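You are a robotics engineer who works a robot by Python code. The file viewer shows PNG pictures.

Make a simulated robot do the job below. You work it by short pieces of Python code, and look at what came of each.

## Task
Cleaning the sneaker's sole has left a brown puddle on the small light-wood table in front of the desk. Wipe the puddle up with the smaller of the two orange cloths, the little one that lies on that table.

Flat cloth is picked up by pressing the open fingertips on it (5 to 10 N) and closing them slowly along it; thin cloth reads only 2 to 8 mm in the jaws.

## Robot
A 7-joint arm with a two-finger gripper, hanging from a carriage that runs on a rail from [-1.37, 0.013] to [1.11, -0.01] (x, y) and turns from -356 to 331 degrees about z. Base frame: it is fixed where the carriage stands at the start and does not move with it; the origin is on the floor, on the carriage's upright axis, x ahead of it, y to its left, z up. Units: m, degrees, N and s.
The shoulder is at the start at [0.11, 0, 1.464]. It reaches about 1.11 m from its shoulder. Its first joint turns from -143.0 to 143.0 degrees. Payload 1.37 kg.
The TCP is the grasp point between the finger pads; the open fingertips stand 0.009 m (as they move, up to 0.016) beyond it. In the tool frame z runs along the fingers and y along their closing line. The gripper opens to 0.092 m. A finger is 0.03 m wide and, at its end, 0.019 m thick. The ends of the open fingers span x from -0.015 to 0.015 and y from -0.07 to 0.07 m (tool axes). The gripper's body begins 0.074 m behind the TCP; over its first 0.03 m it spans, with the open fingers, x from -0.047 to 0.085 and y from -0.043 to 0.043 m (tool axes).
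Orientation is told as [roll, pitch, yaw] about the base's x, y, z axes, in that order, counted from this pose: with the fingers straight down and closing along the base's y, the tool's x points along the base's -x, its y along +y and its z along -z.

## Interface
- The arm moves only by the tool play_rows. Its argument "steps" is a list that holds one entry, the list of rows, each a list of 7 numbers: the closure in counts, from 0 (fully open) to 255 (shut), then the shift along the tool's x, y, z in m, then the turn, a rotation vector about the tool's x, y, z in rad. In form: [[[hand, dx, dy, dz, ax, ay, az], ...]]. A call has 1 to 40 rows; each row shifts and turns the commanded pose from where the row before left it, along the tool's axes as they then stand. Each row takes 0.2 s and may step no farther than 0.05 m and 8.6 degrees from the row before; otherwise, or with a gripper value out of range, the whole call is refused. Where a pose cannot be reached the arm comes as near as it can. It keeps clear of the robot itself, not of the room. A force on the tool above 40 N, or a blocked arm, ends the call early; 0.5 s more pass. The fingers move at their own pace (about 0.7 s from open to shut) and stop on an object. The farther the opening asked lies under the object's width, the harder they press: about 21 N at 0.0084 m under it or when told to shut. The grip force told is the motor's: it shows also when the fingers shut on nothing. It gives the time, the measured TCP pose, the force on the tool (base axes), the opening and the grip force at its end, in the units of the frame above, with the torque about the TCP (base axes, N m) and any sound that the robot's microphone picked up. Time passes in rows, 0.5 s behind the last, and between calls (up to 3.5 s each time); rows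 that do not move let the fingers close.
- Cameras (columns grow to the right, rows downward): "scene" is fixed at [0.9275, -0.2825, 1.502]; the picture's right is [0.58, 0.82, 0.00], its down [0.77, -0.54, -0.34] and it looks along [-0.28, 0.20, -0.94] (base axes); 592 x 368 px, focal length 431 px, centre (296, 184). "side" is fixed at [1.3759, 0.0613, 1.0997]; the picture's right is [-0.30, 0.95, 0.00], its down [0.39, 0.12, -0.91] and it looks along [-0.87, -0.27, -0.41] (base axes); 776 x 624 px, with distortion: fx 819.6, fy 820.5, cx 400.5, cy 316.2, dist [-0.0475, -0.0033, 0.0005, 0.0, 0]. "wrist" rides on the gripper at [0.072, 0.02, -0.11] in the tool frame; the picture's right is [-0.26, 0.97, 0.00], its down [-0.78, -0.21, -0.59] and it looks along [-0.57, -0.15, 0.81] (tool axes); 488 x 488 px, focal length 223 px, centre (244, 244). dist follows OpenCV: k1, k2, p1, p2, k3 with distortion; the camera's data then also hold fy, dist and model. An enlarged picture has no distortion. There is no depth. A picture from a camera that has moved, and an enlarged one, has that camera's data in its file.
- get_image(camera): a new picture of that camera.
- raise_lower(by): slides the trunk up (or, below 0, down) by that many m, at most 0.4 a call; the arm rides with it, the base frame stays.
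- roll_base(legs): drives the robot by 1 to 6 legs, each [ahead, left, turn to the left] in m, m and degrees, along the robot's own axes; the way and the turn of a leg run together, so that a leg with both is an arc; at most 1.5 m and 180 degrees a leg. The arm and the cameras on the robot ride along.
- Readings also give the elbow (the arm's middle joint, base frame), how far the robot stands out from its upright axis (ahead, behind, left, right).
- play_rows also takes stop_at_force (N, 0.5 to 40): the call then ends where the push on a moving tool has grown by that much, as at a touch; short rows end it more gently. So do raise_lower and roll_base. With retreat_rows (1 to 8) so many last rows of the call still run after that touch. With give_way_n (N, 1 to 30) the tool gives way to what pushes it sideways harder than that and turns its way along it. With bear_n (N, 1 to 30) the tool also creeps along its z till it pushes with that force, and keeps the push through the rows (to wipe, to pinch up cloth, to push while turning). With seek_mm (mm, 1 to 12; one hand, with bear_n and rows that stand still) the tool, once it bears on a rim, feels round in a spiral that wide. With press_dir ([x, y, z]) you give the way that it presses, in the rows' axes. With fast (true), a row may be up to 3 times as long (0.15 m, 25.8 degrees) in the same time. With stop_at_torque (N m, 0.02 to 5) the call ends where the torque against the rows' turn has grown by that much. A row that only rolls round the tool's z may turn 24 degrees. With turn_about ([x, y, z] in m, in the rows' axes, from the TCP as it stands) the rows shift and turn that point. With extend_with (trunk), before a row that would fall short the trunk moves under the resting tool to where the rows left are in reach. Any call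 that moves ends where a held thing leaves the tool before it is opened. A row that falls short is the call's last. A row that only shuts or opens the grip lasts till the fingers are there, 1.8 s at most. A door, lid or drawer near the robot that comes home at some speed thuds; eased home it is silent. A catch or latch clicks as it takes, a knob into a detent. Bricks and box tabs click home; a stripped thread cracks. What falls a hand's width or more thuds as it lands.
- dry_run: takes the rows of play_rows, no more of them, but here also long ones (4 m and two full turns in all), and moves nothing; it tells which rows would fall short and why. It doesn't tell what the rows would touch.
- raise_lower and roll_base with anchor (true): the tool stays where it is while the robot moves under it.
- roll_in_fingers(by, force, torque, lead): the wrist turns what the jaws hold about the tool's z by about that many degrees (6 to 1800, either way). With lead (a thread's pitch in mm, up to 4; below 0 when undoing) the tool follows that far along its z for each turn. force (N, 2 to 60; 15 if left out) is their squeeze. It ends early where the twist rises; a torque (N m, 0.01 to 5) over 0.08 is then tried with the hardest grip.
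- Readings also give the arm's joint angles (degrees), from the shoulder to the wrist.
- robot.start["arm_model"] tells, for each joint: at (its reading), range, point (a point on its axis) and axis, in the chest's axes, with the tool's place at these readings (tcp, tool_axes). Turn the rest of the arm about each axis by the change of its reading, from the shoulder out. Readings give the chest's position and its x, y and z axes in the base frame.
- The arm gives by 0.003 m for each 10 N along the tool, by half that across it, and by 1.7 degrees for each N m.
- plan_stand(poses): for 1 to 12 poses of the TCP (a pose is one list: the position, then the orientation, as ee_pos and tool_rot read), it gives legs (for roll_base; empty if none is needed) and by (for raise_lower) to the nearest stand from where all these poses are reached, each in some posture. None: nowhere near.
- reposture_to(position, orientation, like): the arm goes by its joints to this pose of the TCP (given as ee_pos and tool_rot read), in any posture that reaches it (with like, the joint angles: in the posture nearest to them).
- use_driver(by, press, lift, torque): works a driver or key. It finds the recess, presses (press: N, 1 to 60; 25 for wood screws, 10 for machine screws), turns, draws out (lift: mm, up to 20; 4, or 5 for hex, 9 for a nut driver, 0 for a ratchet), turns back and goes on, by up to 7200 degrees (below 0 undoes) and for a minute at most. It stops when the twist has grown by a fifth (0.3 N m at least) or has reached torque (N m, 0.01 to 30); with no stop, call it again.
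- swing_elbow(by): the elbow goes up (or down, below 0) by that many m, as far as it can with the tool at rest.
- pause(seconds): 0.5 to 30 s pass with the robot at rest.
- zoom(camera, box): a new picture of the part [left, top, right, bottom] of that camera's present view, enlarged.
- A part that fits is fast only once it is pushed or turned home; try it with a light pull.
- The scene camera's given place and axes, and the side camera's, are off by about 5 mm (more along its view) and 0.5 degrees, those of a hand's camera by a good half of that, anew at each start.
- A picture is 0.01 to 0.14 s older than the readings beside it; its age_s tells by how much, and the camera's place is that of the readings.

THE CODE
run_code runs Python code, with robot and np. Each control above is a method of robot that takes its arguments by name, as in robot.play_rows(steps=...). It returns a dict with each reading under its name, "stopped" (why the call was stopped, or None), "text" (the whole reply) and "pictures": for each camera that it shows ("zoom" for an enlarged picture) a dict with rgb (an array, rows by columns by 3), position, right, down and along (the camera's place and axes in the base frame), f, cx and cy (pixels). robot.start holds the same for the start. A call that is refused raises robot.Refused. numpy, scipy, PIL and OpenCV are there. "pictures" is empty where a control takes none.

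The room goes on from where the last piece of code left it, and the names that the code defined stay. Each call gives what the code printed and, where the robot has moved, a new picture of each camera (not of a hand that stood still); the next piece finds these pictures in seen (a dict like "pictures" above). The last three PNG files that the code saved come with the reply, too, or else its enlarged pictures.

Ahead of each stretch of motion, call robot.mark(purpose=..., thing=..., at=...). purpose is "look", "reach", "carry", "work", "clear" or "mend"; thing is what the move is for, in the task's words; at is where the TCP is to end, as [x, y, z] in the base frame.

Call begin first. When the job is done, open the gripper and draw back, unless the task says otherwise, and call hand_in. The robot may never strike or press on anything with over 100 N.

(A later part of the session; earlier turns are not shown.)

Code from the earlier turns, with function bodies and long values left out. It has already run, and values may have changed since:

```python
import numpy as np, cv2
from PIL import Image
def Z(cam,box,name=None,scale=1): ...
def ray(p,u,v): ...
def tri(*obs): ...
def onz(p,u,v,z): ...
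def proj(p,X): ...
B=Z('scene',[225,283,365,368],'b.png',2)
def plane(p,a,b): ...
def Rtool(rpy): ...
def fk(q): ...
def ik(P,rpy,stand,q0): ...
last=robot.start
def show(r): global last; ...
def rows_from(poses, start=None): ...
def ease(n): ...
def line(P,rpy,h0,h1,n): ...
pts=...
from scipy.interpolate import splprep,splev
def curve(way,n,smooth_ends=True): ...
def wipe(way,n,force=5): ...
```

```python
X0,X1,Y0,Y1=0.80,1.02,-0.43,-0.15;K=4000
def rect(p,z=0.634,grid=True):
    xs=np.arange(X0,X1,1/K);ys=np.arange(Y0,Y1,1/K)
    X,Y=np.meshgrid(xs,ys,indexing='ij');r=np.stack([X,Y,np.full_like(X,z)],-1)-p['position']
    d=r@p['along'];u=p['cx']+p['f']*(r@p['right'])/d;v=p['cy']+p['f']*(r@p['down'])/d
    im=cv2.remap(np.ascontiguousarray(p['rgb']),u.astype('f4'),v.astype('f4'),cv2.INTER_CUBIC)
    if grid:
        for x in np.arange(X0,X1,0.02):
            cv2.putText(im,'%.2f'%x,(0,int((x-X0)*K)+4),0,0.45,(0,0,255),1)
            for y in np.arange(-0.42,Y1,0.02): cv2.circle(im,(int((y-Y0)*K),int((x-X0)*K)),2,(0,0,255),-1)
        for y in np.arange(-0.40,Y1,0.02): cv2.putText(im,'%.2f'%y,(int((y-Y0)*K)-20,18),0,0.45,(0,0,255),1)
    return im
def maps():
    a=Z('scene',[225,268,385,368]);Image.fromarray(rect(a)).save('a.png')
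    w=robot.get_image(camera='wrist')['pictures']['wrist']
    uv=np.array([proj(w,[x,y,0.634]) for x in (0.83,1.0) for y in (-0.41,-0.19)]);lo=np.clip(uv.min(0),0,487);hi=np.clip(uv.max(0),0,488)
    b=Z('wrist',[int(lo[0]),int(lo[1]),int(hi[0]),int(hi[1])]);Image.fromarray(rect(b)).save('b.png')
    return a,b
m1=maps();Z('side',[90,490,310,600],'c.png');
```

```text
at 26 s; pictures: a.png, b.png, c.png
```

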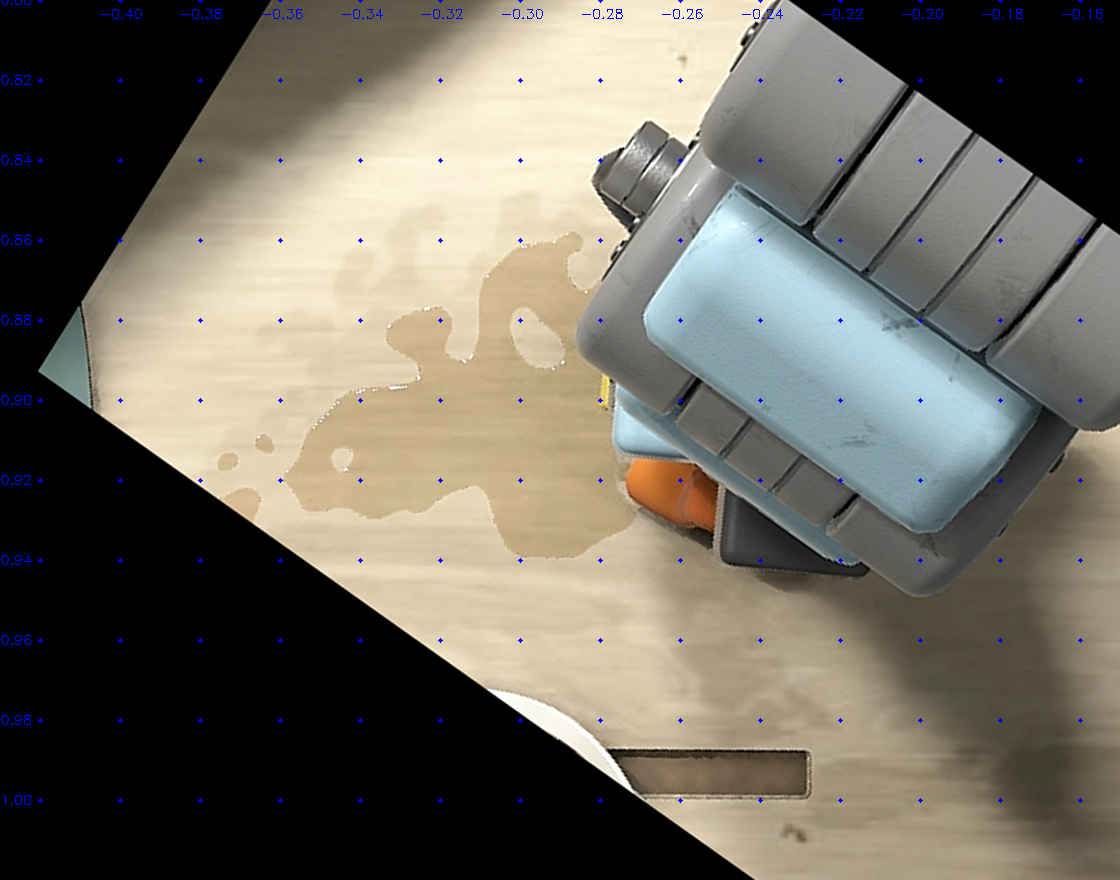

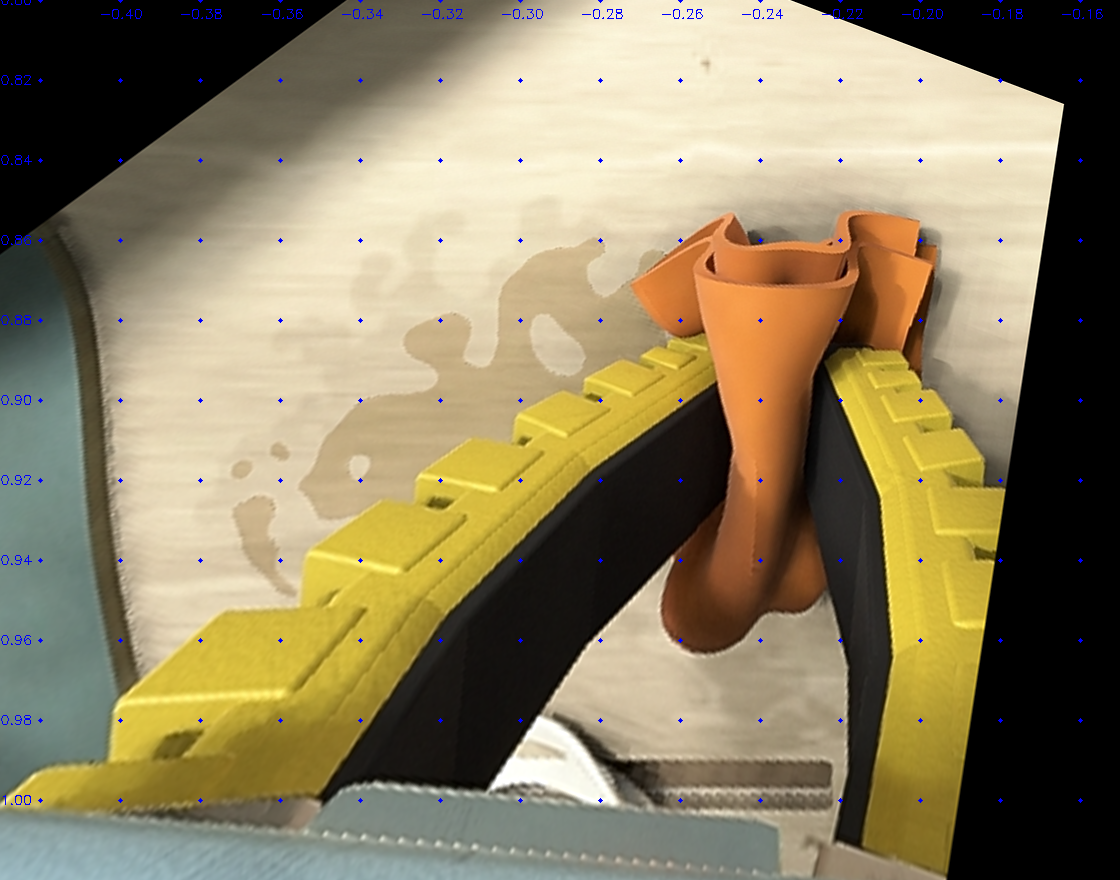

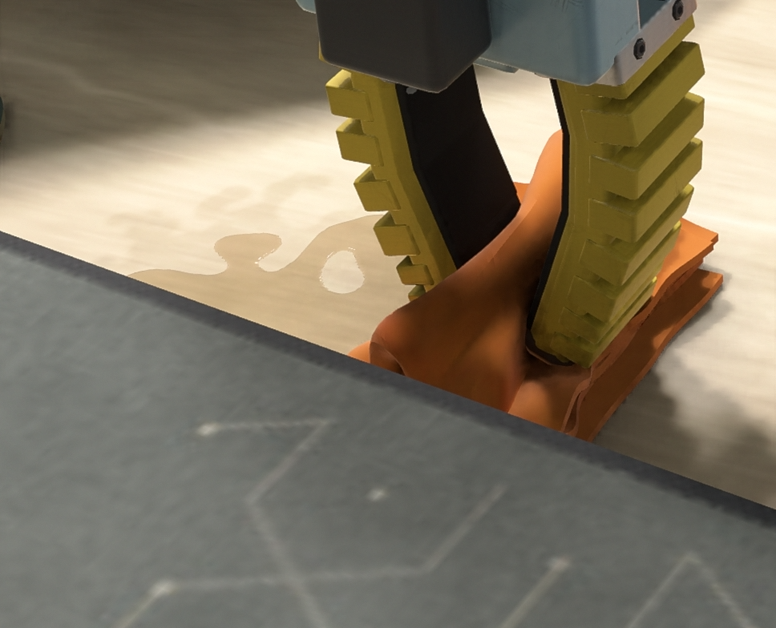

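```python
r=wipe([[0.884,-0.265],[0.884,-0.30],[0.892,-0.338],[0.905,-0.354],[0.918,-0.354]],34)
r=wipe([[0.920,-0.33],[0.918,-0.29],[0.912,-0.25],[0.905,-0.222]],32)
m2=maps();Z('side',[90,490,310,600],'c.png');
```

```text
len 0.14350794242921897 x 0.8831201227662514 0.918 y -0.3550168174856219 -0.23264746605801367
{'stopped': None, 'time_s': 33.4, 'ee_pos': [0.9166, -0.3537, 0.6622], 'tool_rot': [0.0, 0.3, -5.8], 'contact_force': [-0.9, -1.2, 2.7], 'finger_gap': 0.0074, 'grasp_force': 12.1, 'joint angles': [34.6, 14.3, -22.2, 10.3, -30.9, -31.1, -25.0], 'elbow': [0.7254, -0.2376, 0.9577], 'robot x, y, heading': [0.2991, -0.0021, -27.7], 'trunk travel left (down, up)': [-0.184, 0.397]}
len 0.13340412005746458 x 0.905 0.9202616933615648 y -0.3521905056472911 -0.222
{'stopped': None, 'time_s': 40.2, 'ee_pos': [0.9066, -0.2233, 0.661], 'tool_rot': [-0.1, -0.1, -5.6], 'contact_force': [0.2, -1.8, 5.4], 'finger_gap': 0.0081, 'grasp_force': 12.6, 'joint angles': [20.6, 8.0, -25.7, 17.6, -46.7, -33.7, -27.3], 'elbow': [0.7168, -0.0989, 0.931], 'robot x, y, heading': [0.2991, -0.0021, -27.7], 'trunk travel left (down, up)': [-0.184, 0.397]}
at 40 s; pictures: scene, wrist, side, a.png, b.png, c.png
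```

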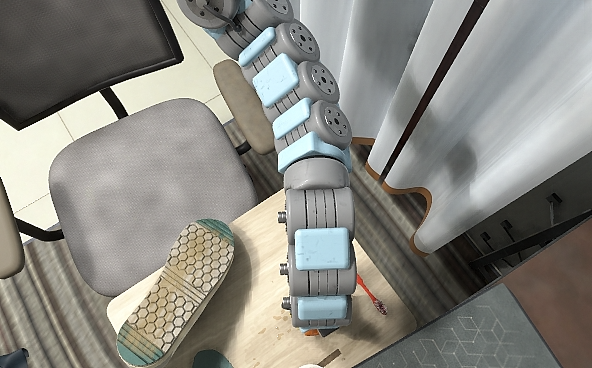

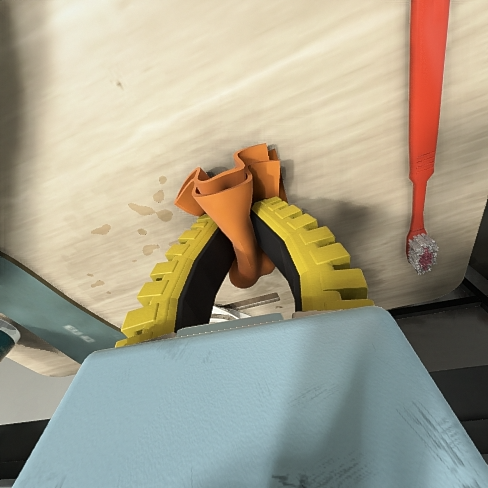

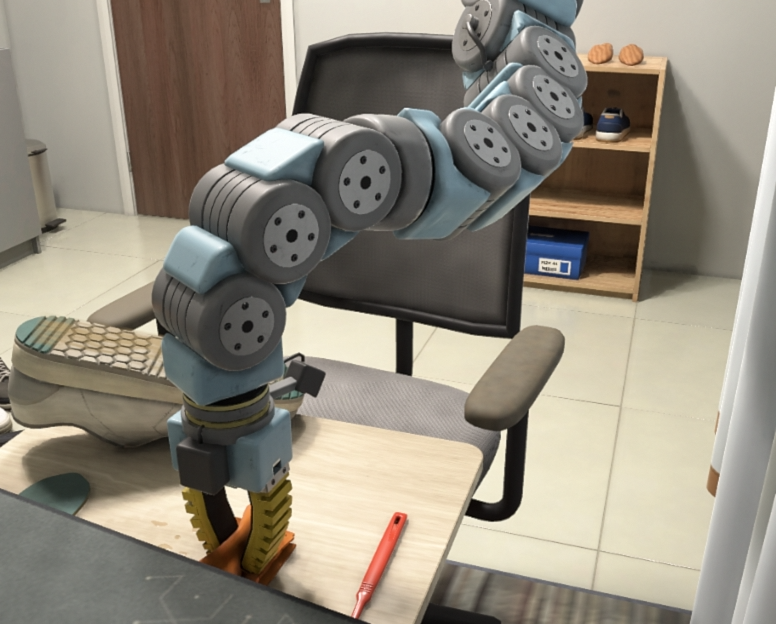

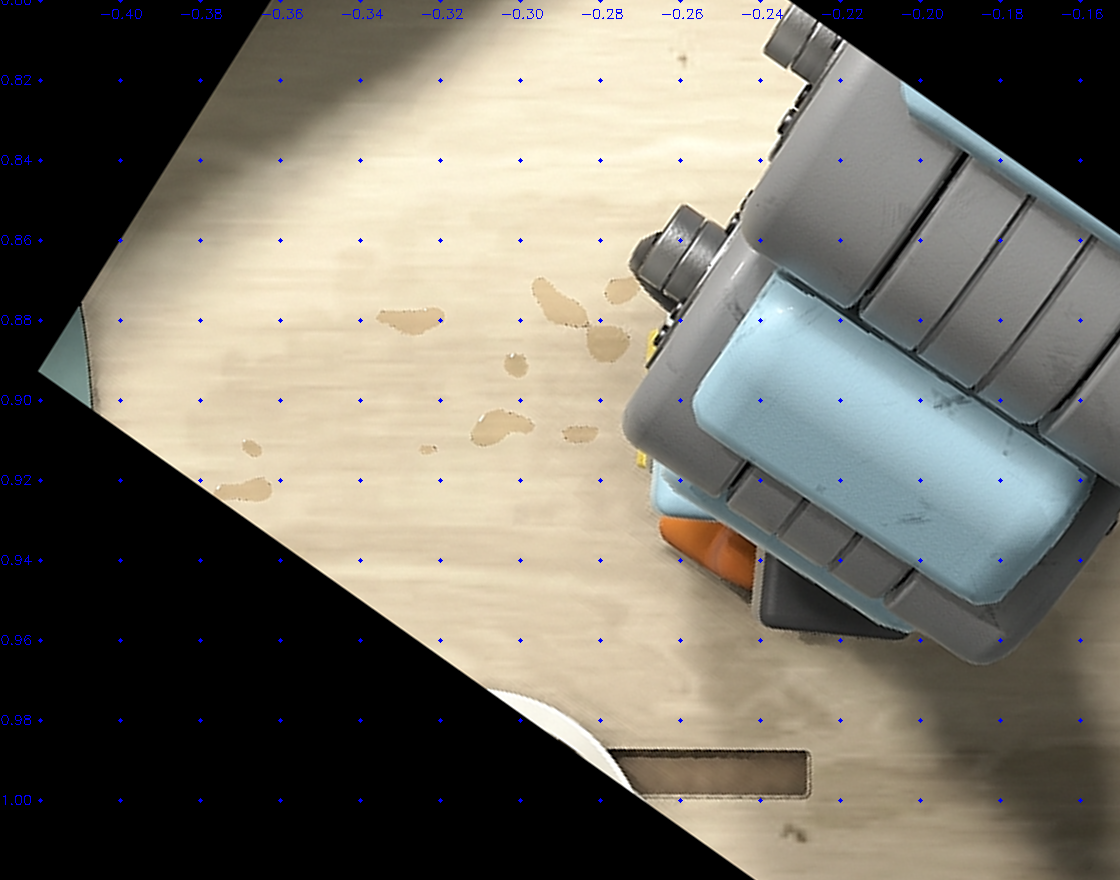

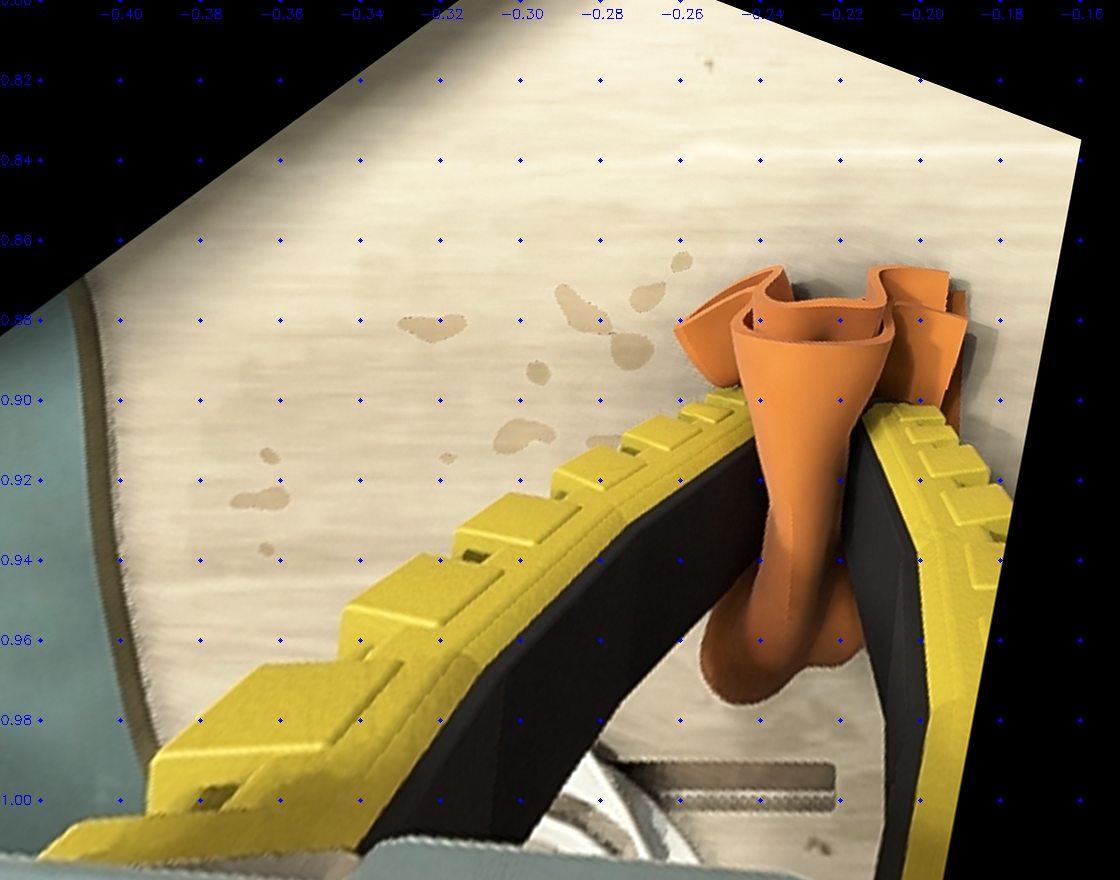

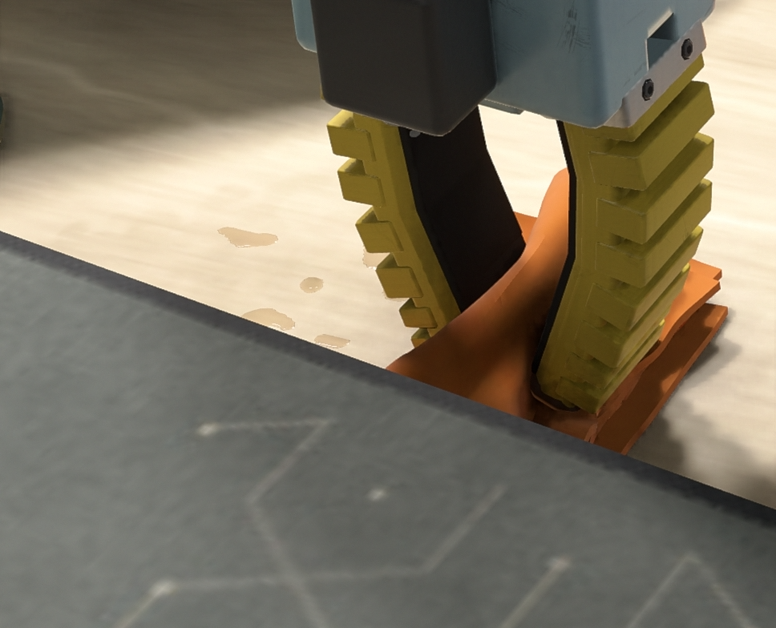

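```python
r=wipe([[0.882,-0.236],[0.871,-0.265],[0.872,-0.30],[0.880,-0.335],[0.897,-0.357],[0.914,-0.358]],38,6)
r=wipe([[0.908,-0.335],[0.899,-0.305],[0.892,-0.27],[0.888,-0.235],[0.886,-0.208]],34,6)
m3=maps();Z('side',[90,490,310,600],'c.png');
```

```text
len 0.17660912776111073 x 0.8701816593240422 0.914 y -0.3588401170920242 -0.2236141455490289
{'stopped': None, 'time_s': 48.3, 'ee_pos': [0.9119, -0.3554, 0.6607], 'tool_rot': [0.1, 0.3, -5.6], 'contact_force': [-3.0, -0.7, 4.7], 'finger_gap': 0.0081, 'grasp_force': 12.3, 'joint angles': [32.7, 13.8, -21.1, 11.4, -30.3, -31.7, -26.7], 'elbow': [0.7218, -0.2383, 0.9526], 'robot x, y, heading': [0.2991, -0.0021, -27.7], 'trunk travel left (down, up)': [-0.184, 0.397]}
len 0.1501301773091585 x 0.886 0.9116759046965032 y -0.3537836157264956 -0.208
{'stopped': None, 'time_s': 55.5, 'ee_pos': [0.8891, -0.2098, 0.6609], 'tool_rot': [-0.1, 0.0, -5.6], 'contact_force': [1.1, -3.5, 6.8], 'finger_gap': 0.0081, 'grasp_force': 12.7, 'joint angles': [15.1, 6.9, -24.5, 20.1, -46.8, -34.8, -29.9], 'elbow': [0.7037, -0.073, 0.9184], 'robot x, y, heading': [0.2991, -0.0021, -27.7], 'trunk travel left (down, up)': [-0.184, 0.397]}
at 56 s; pictures: scene, wrist, side, a.png, b.png, c.png
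```

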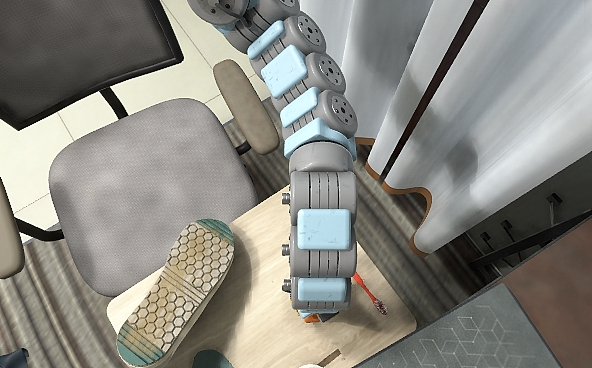

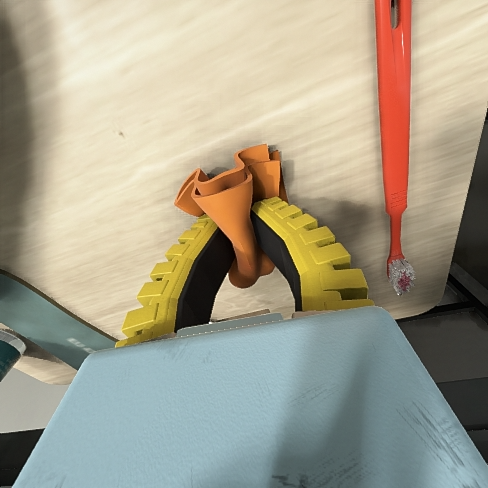

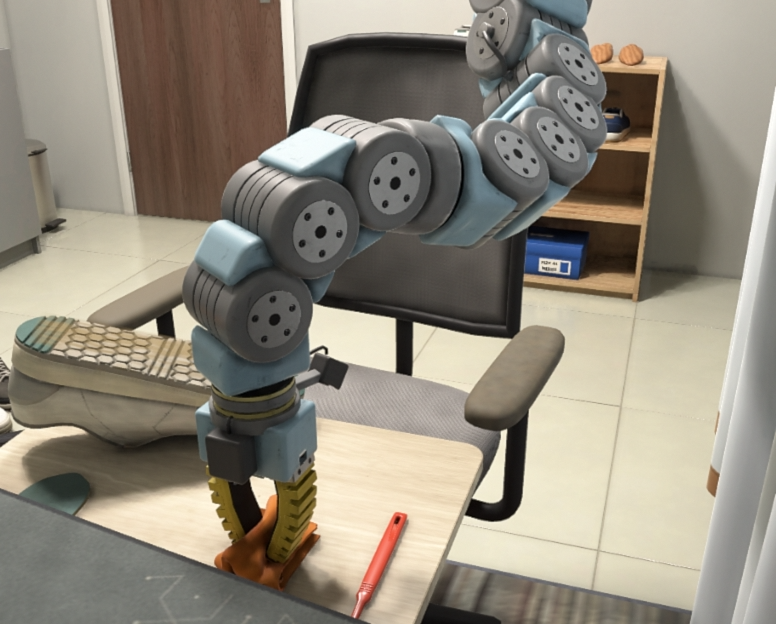

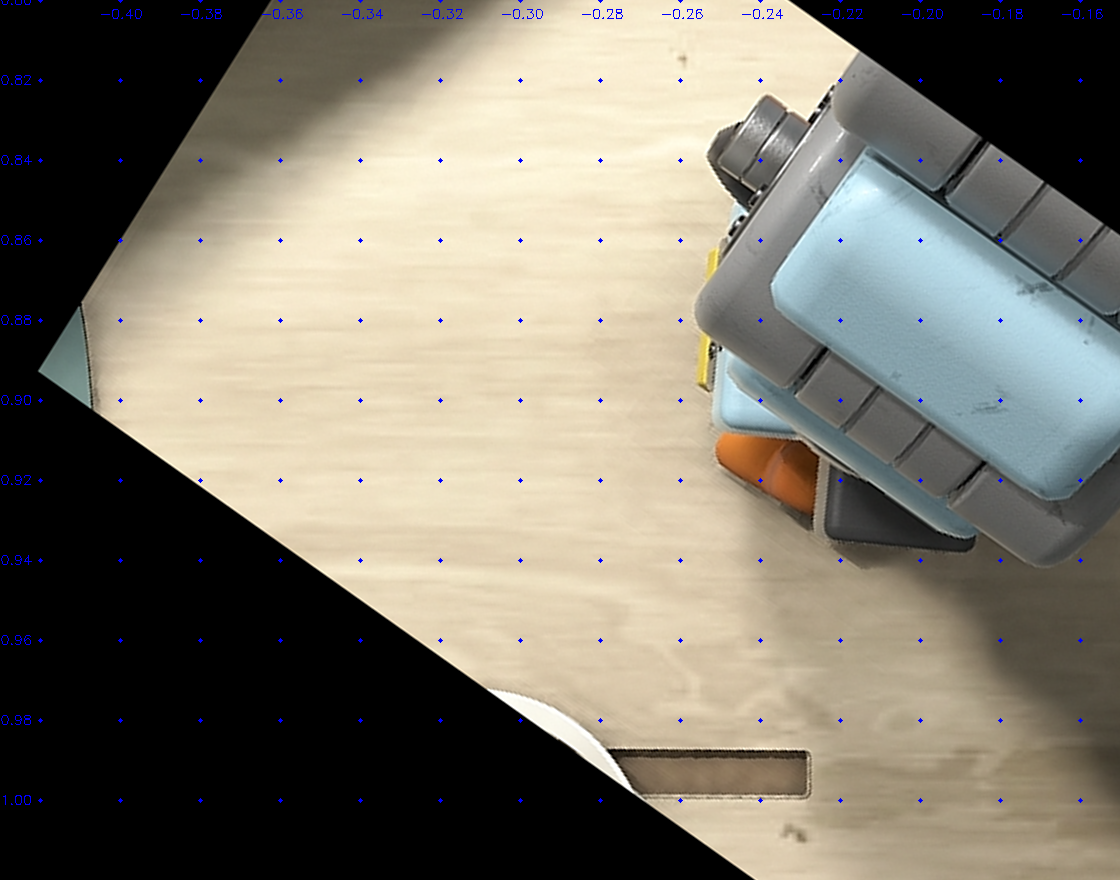

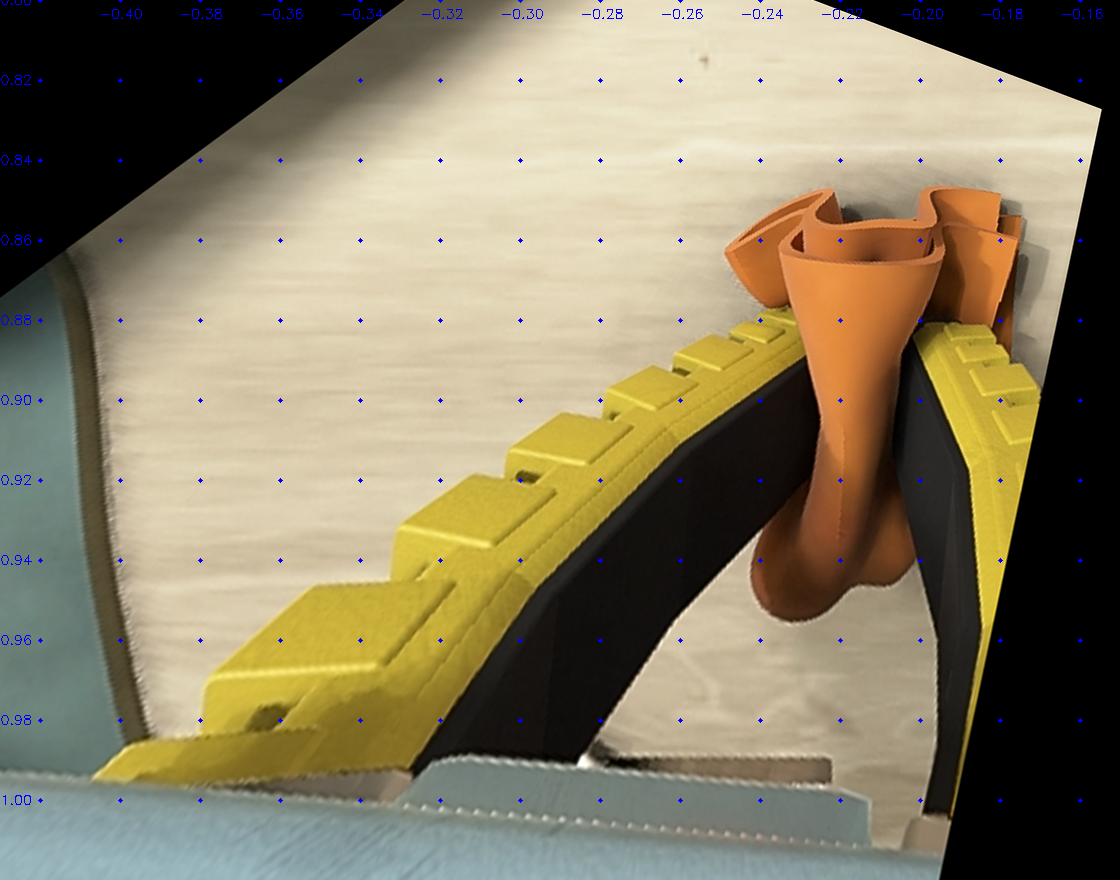

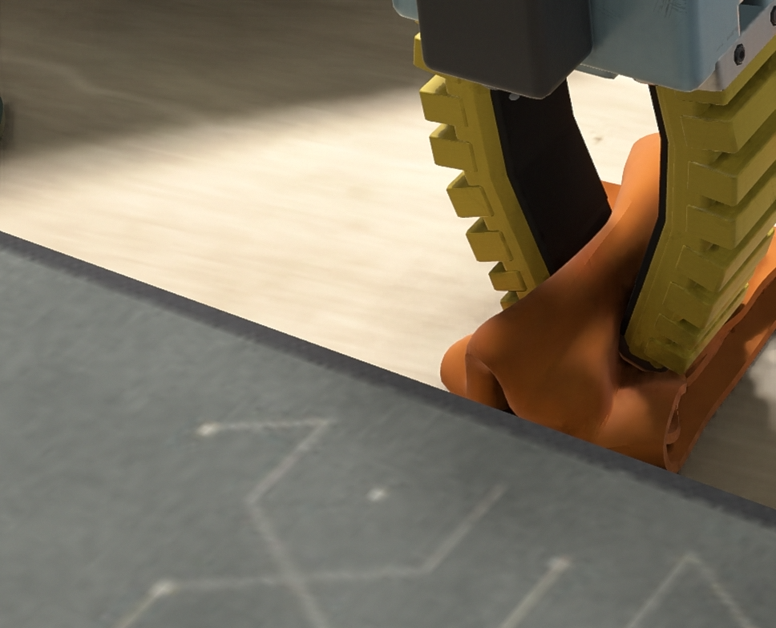

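```python
p=np.array(last['ee_pos'])
c,L=curve([p,[0.883,-0.208,0.69],[0.84,-0.19,0.714],[0.78,-0.162,0.714],[0.733,-0.145,0.70]],12)
yaws=np.linspace(-5.6,2,13)[1:]
rows=rows_from([(q,[0,0,y],255) for q,y in zip(c,yaws)])
print(c.round(3));d=robot.dry_run(steps=[rows]);print(d['text'])
if 'every row' in d['text']:
    robot.mark(purpose='carry',thing='the small orange cloth',at=[0.731,-0.144,0.664])
    r=show(robot.play_rows(steps=[rows]))
    m4=maps();Z('side',[90,470,390,624],'c.png');
```

```text
[[ 0.889 -0.21   0.668]
 [ 0.887 -0.209  0.682]
 [ 0.876 -0.205  0.698]
 [ 0.86  -0.199  0.708]
 [ 0.842 -0.191  0.713]
 [ 0.824 -0.183  0.717]
 [ 0.807 -0.174  0.717]
 [ 0.789 -0.166  0.715]
 [ 0.771 -0.158  0.712]
 [ 0.753 -0.151  0.707]
 [ 0.739 -0.147  0.702]
 [ 0.733 -0.145  0.7  ]]
every row is in reach
{'stopped': None, 'time_s': 58.4, 'ee_pos': [0.732, -0.1403, 0.6982], 'tool_rot': [0.1, -0.2, 1.8], 'contact_force': [0.6, -0.9, -0.7], 'finger_gap': 0.0077, 'grasp_force': 12.4, 'joint angles': [-11.1, 0.4, -31.5, 33.4, -70.3, -36.4, -59.1], 'elbow': [0.6072, 0.0529, 0.9447], 'robot x, y, heading': [0.2991, -0.0021, -27.7], 'trunk travel left (down, up)': [-0.184, 0.397]}
at 58 s; pictures: scene, wrist, side, a.png, b.png, c.png
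```

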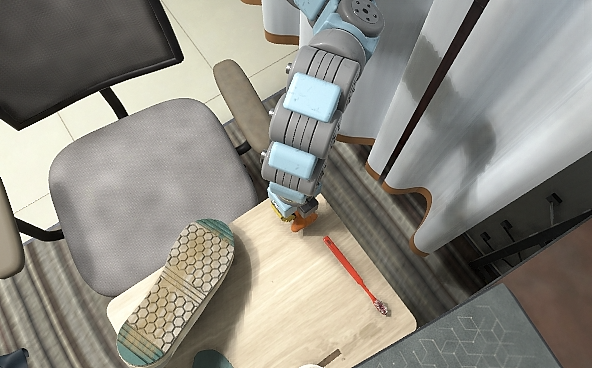

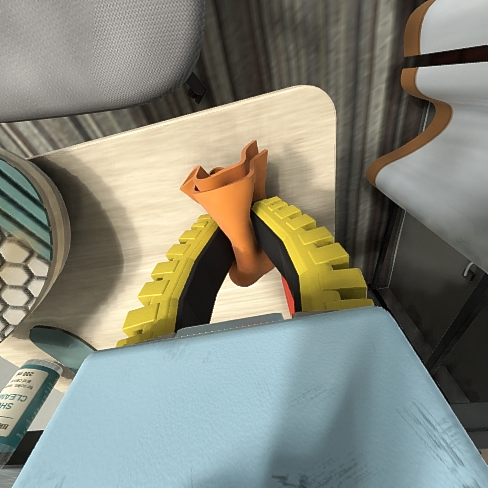

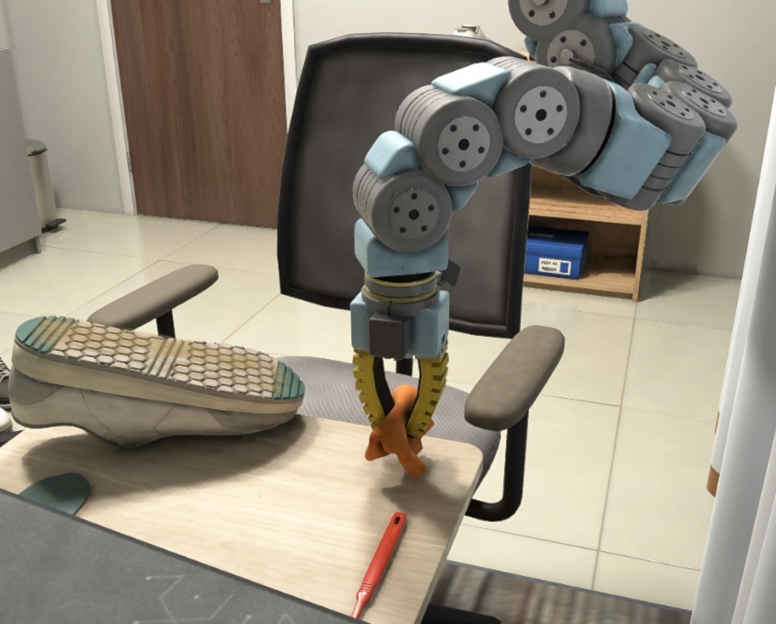

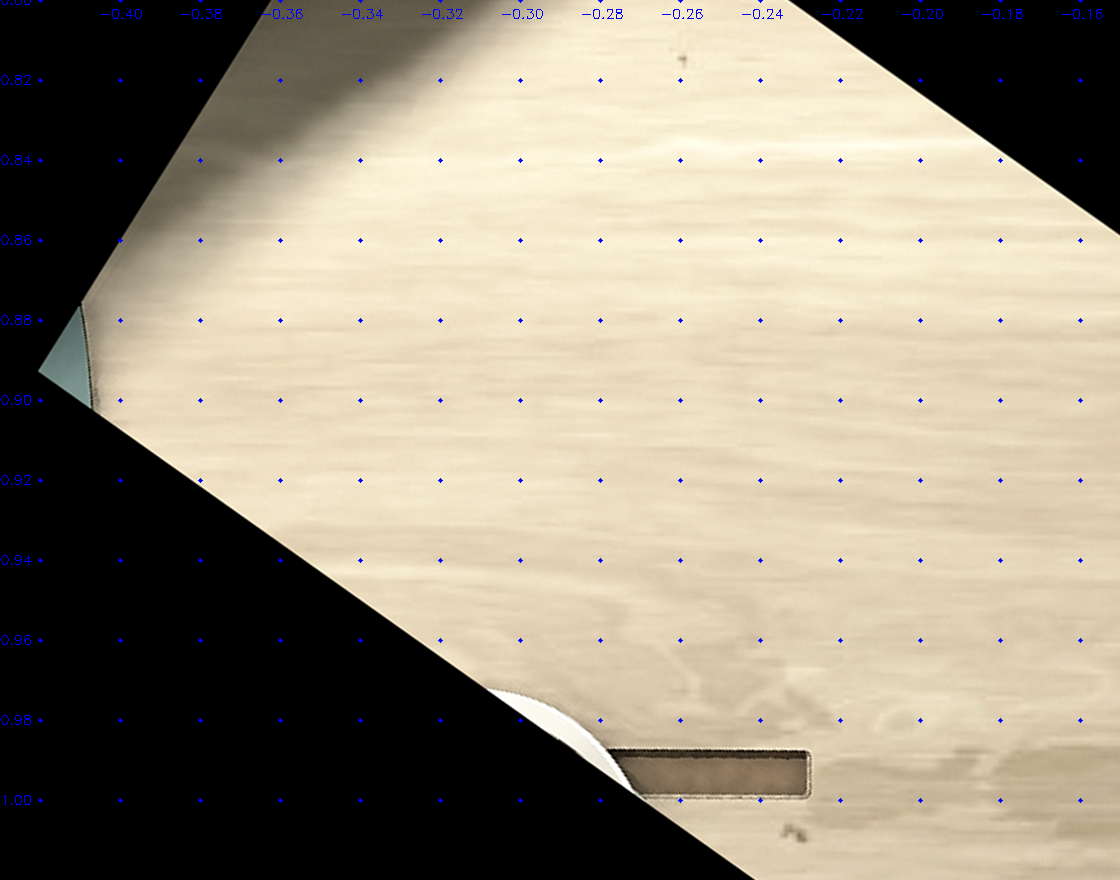

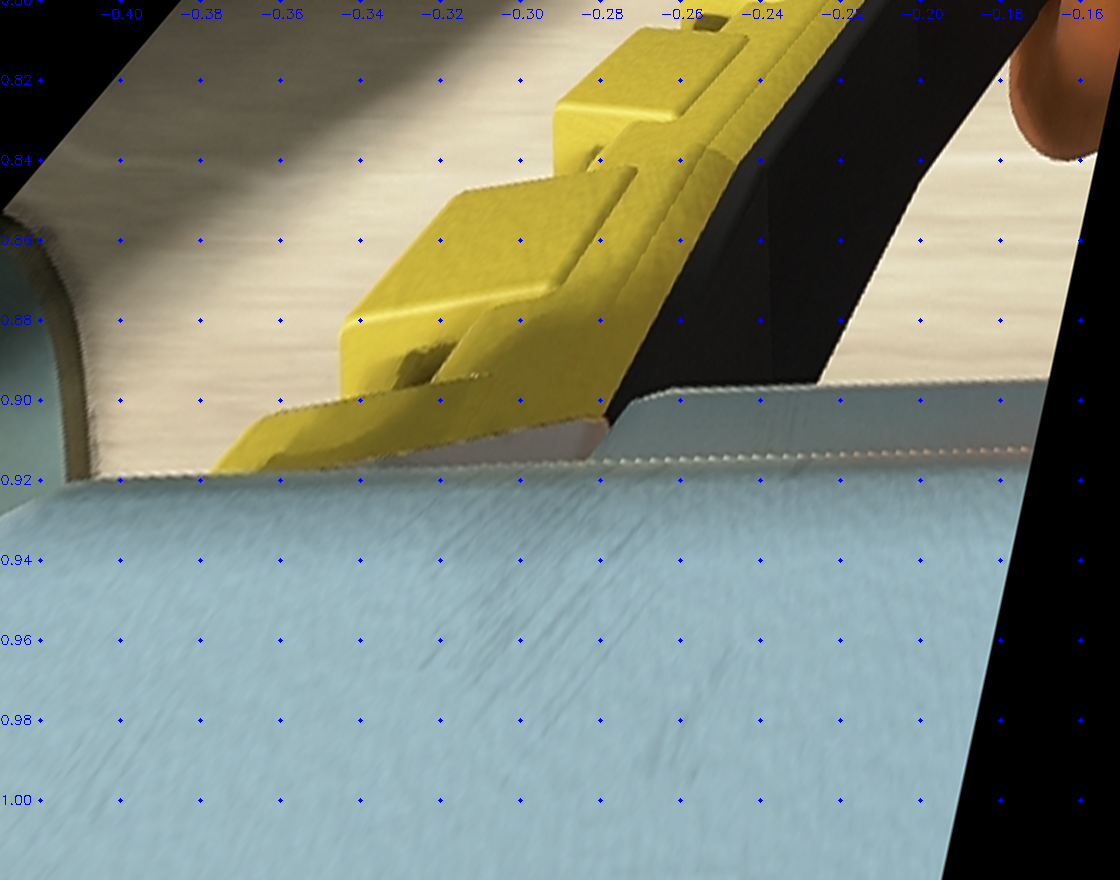

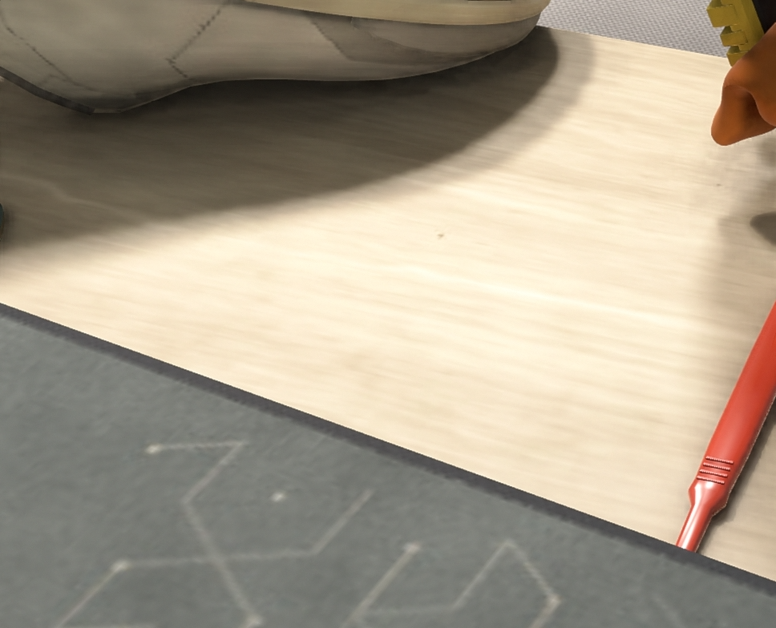

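```python
B2=np.mean([Z('scene',[225,283,365,368])['rgb'].astype(float) for _ in range(3)],0)
b0=B['rgb'].astype(float)
def br(a): a=cv2.GaussianBlur(a,(0,0),1.2);return a[...,2]/a[...,0]
ratio=cv2.GaussianBlur(B2,(0,0),1.2)[...,2]/cv2.GaussianBlur(b0,(0,0),1.2)[...,2];ratio/=np.median(ratio)
im1=np.clip(128+(ratio-1)*1500,0,255);x=br(B2);im2=np.clip(128+(x-np.median(x))*2000,0,255)
Image.fromarray(np.vstack([im1,im2]).astype('u1')).resize((888,1104)).save('a.png')
Image.fromarray(B2.astype('u1')).resize((1184,736),Image.LANCZOS).save('b.png')
```

```text
at 58 s; pictures: a.png, b.png
```

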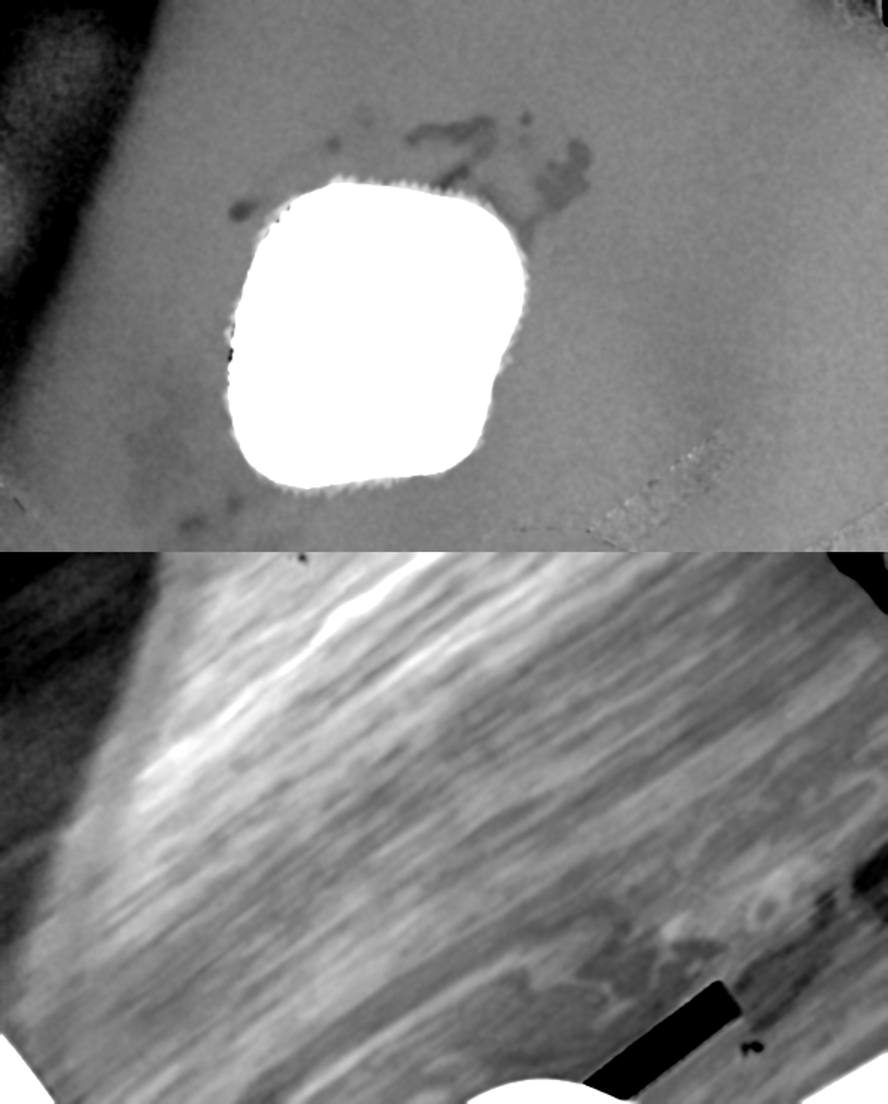

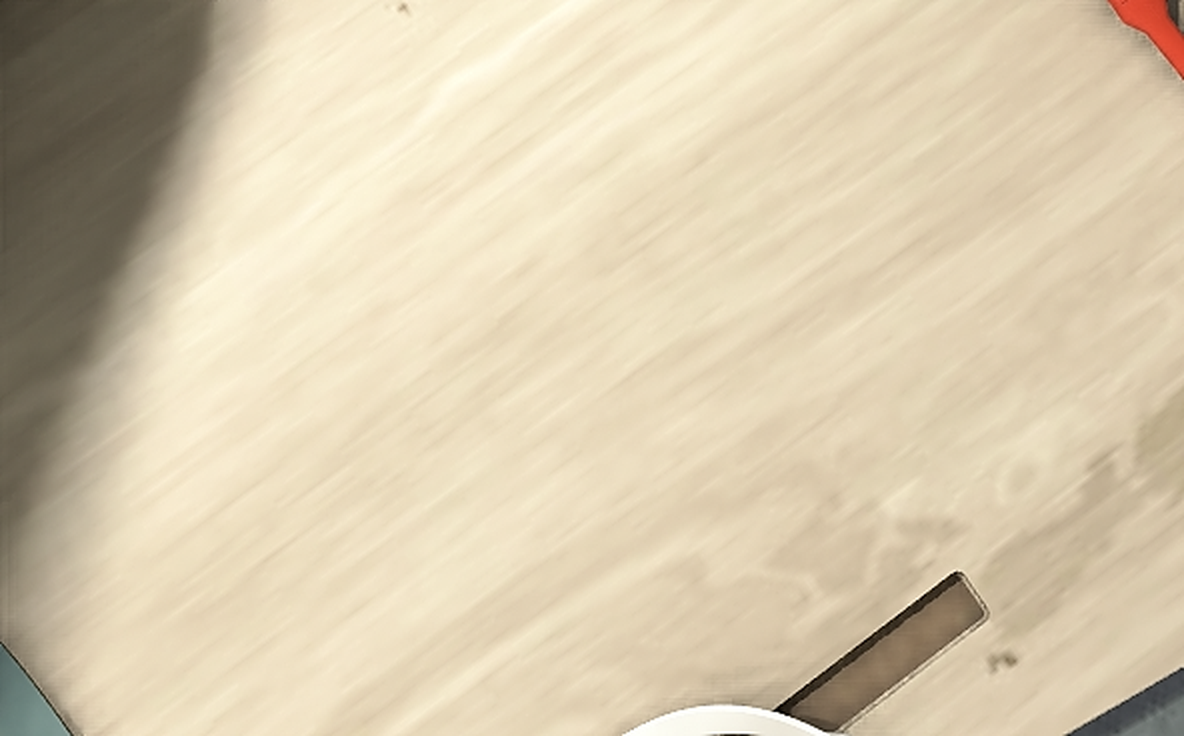

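```python
robot.mark(purpose='carry',thing='the small orange cloth',at=[0.732,-0.144,0.665])
r=show(robot.play_rows(steps=[rows_from(line([0.732,-0.144,0.665],[0,0,2],255,255,7))],stop_at_force=4))
p=np.array(last['ee_pos'])
poses=[(p+[0,0,0.0005*(i+1)],[0,0,2],h) for i,h in enumerate(np.linspace(228,95,6))]
p1=poses[-1][0];pe=np.array([0.735,-0.146,0.775])
poses+=[(p1+(pe-p1)*s,[0,0,2],95*(1-min(1,s*1.6))) for s in ease(8)]
rows=rows_from(poses);d=robot.dry_run(steps=[rows]);print(d['text'])
robot.mark(purpose='clear',thing='the small orange cloth',at=pe.tolist())
r=show(robot.play_rows(steps=[rows]));print(r['text'])
Z('side',[300,380,520,560],'a.png');Z('scene',[200,160,440,368],'b.png',2);
```

```text
{'stopped': None, 'time_s': 60.4, 'ee_pos': [0.7318, -0.1453, 0.6657], 'tool_rot': [0.2, 0.1, 2.1], 'contact_force': [-0.1, -0.8, 2.9], 'finger_gap': 0.0082, 'grasp_force': 12.6, 'joint angles': [-4.9, -0.7, -31.4, 31.6, -66.3, -34.7, -58.1], 'elbow': [0.606, 0.0416, 0.9298], 'robot x, y, heading': [0.2991, -0.0021, -27.7], 'trunk travel left (down, up)': [-0.184, 0.397]}
every row is in reach
{'stopped': None, 'time_s': 63.7, 'ee_pos': [0.7334, -0.1461, 0.7749], 'tool_rot': [-0.1, 0.5, 2.1], 'contact_force': [-0.4, 0.1, -0.2], 'finger_gap': 0.0919, 'grasp_force': 0.1, 'joint angles': [-18.2, 4.2, -32.1, 35.7, -85.1, -39.4, -66.4], 'elbow': [0.6348, 0.0577, 0.9933], 'robot x, y, heading': [0.2991, -0.0021, -27.7], 'trunk travel left (down, up)': [-0.184, 0.397]}
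time_s: 63.7
ee_pos: [0.7334, -0.1461, 0.7749]
tool_rot: [-0.1, 0.5, 2.1]
contact_force: [-0.4, 0.1, -0.2]
wrist_torque: [-0.03, 0.02, -0.01]
finger_gap: 0.0919
grasp_force: 0.1
joint angles: [-18.2, 4.2, -32.1, 35.7, -85.1, -39.4, -66.4]
elbow: [0.6348, 0.0577, 0.9933]
joints allow a turn about the tool's z of: [240.0, -100.0]
trunk travel left (down, up): [-0.184, 0.397]
robot x, y, heading: [0.2991, -0.0021, -27.7]
stands out: [0.521, 0.14, 0.287, 0.111]
chest position: [0.2987, -0.0033, 1.2673]
chest axes: [[0.8843, -0.4669, -0.0001], [0.4669, 0.8843, -0.0001], [0.0001, 0.0, 1.0]]
at 64 s; pictures: scene, wrist, side, a.png, b.png
```

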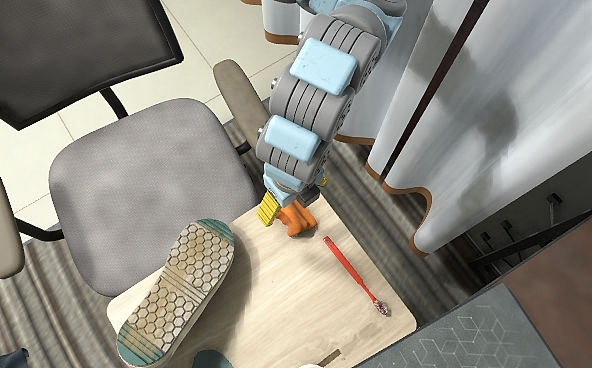

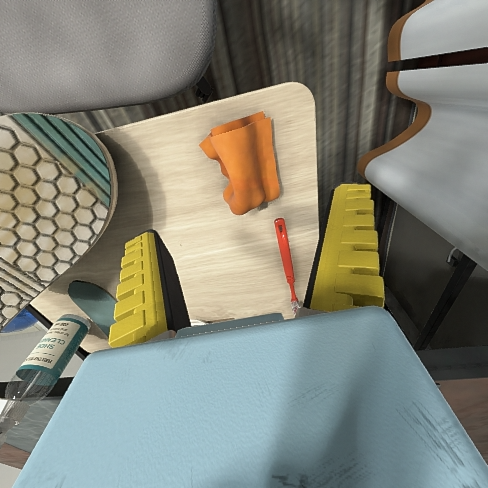

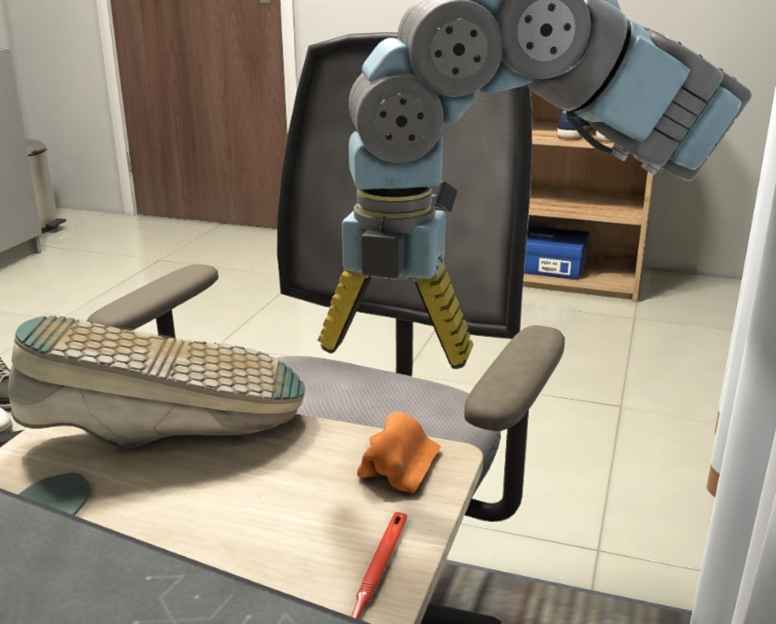

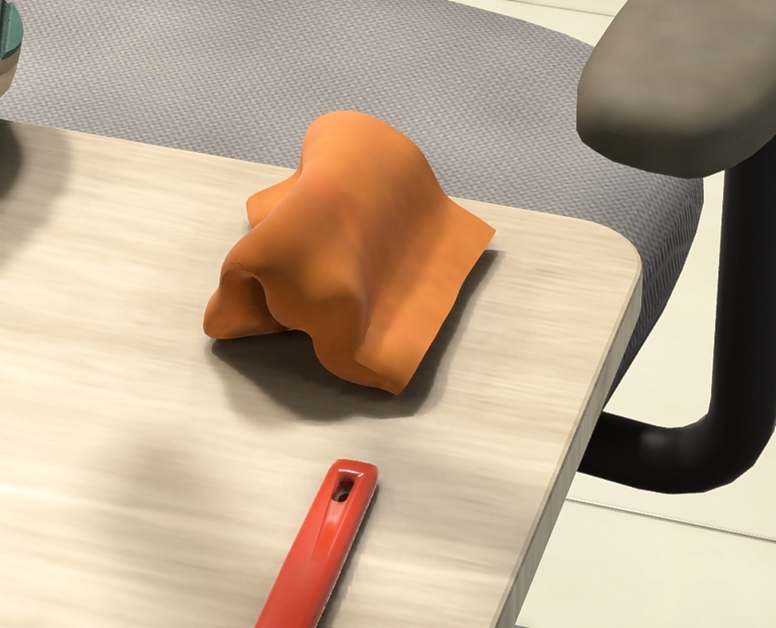

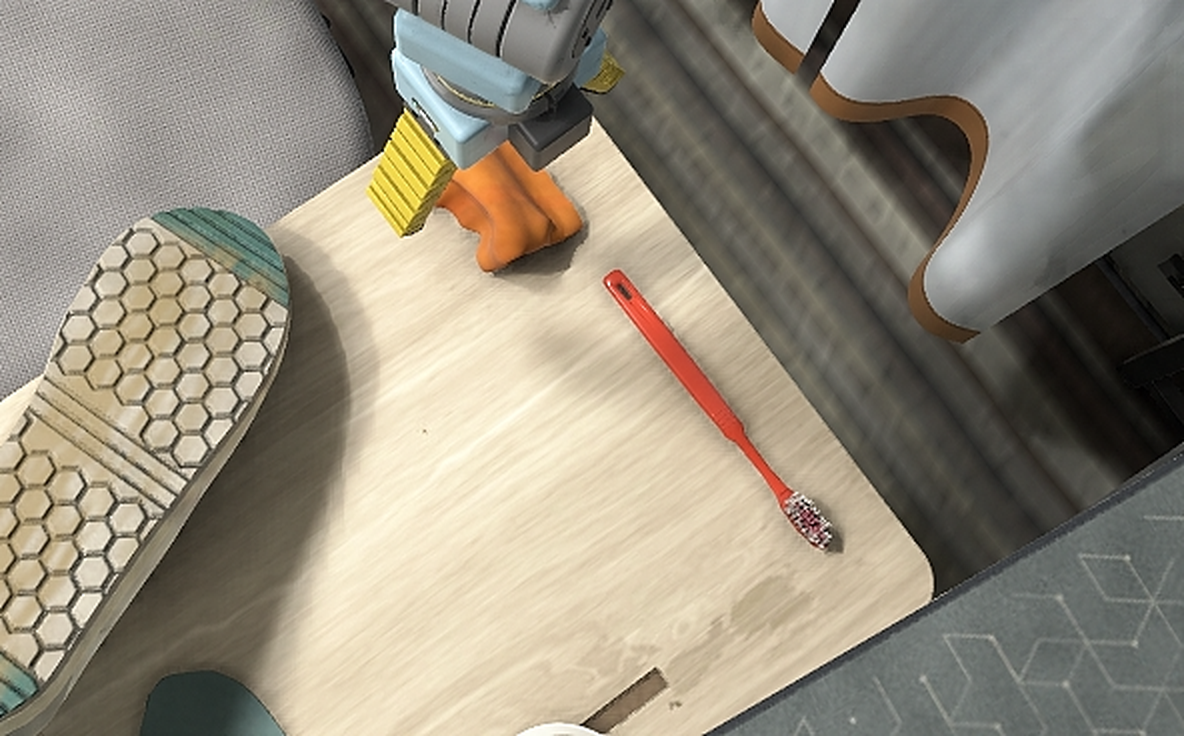

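Request:
hand_in()

```text
Handed in.
```

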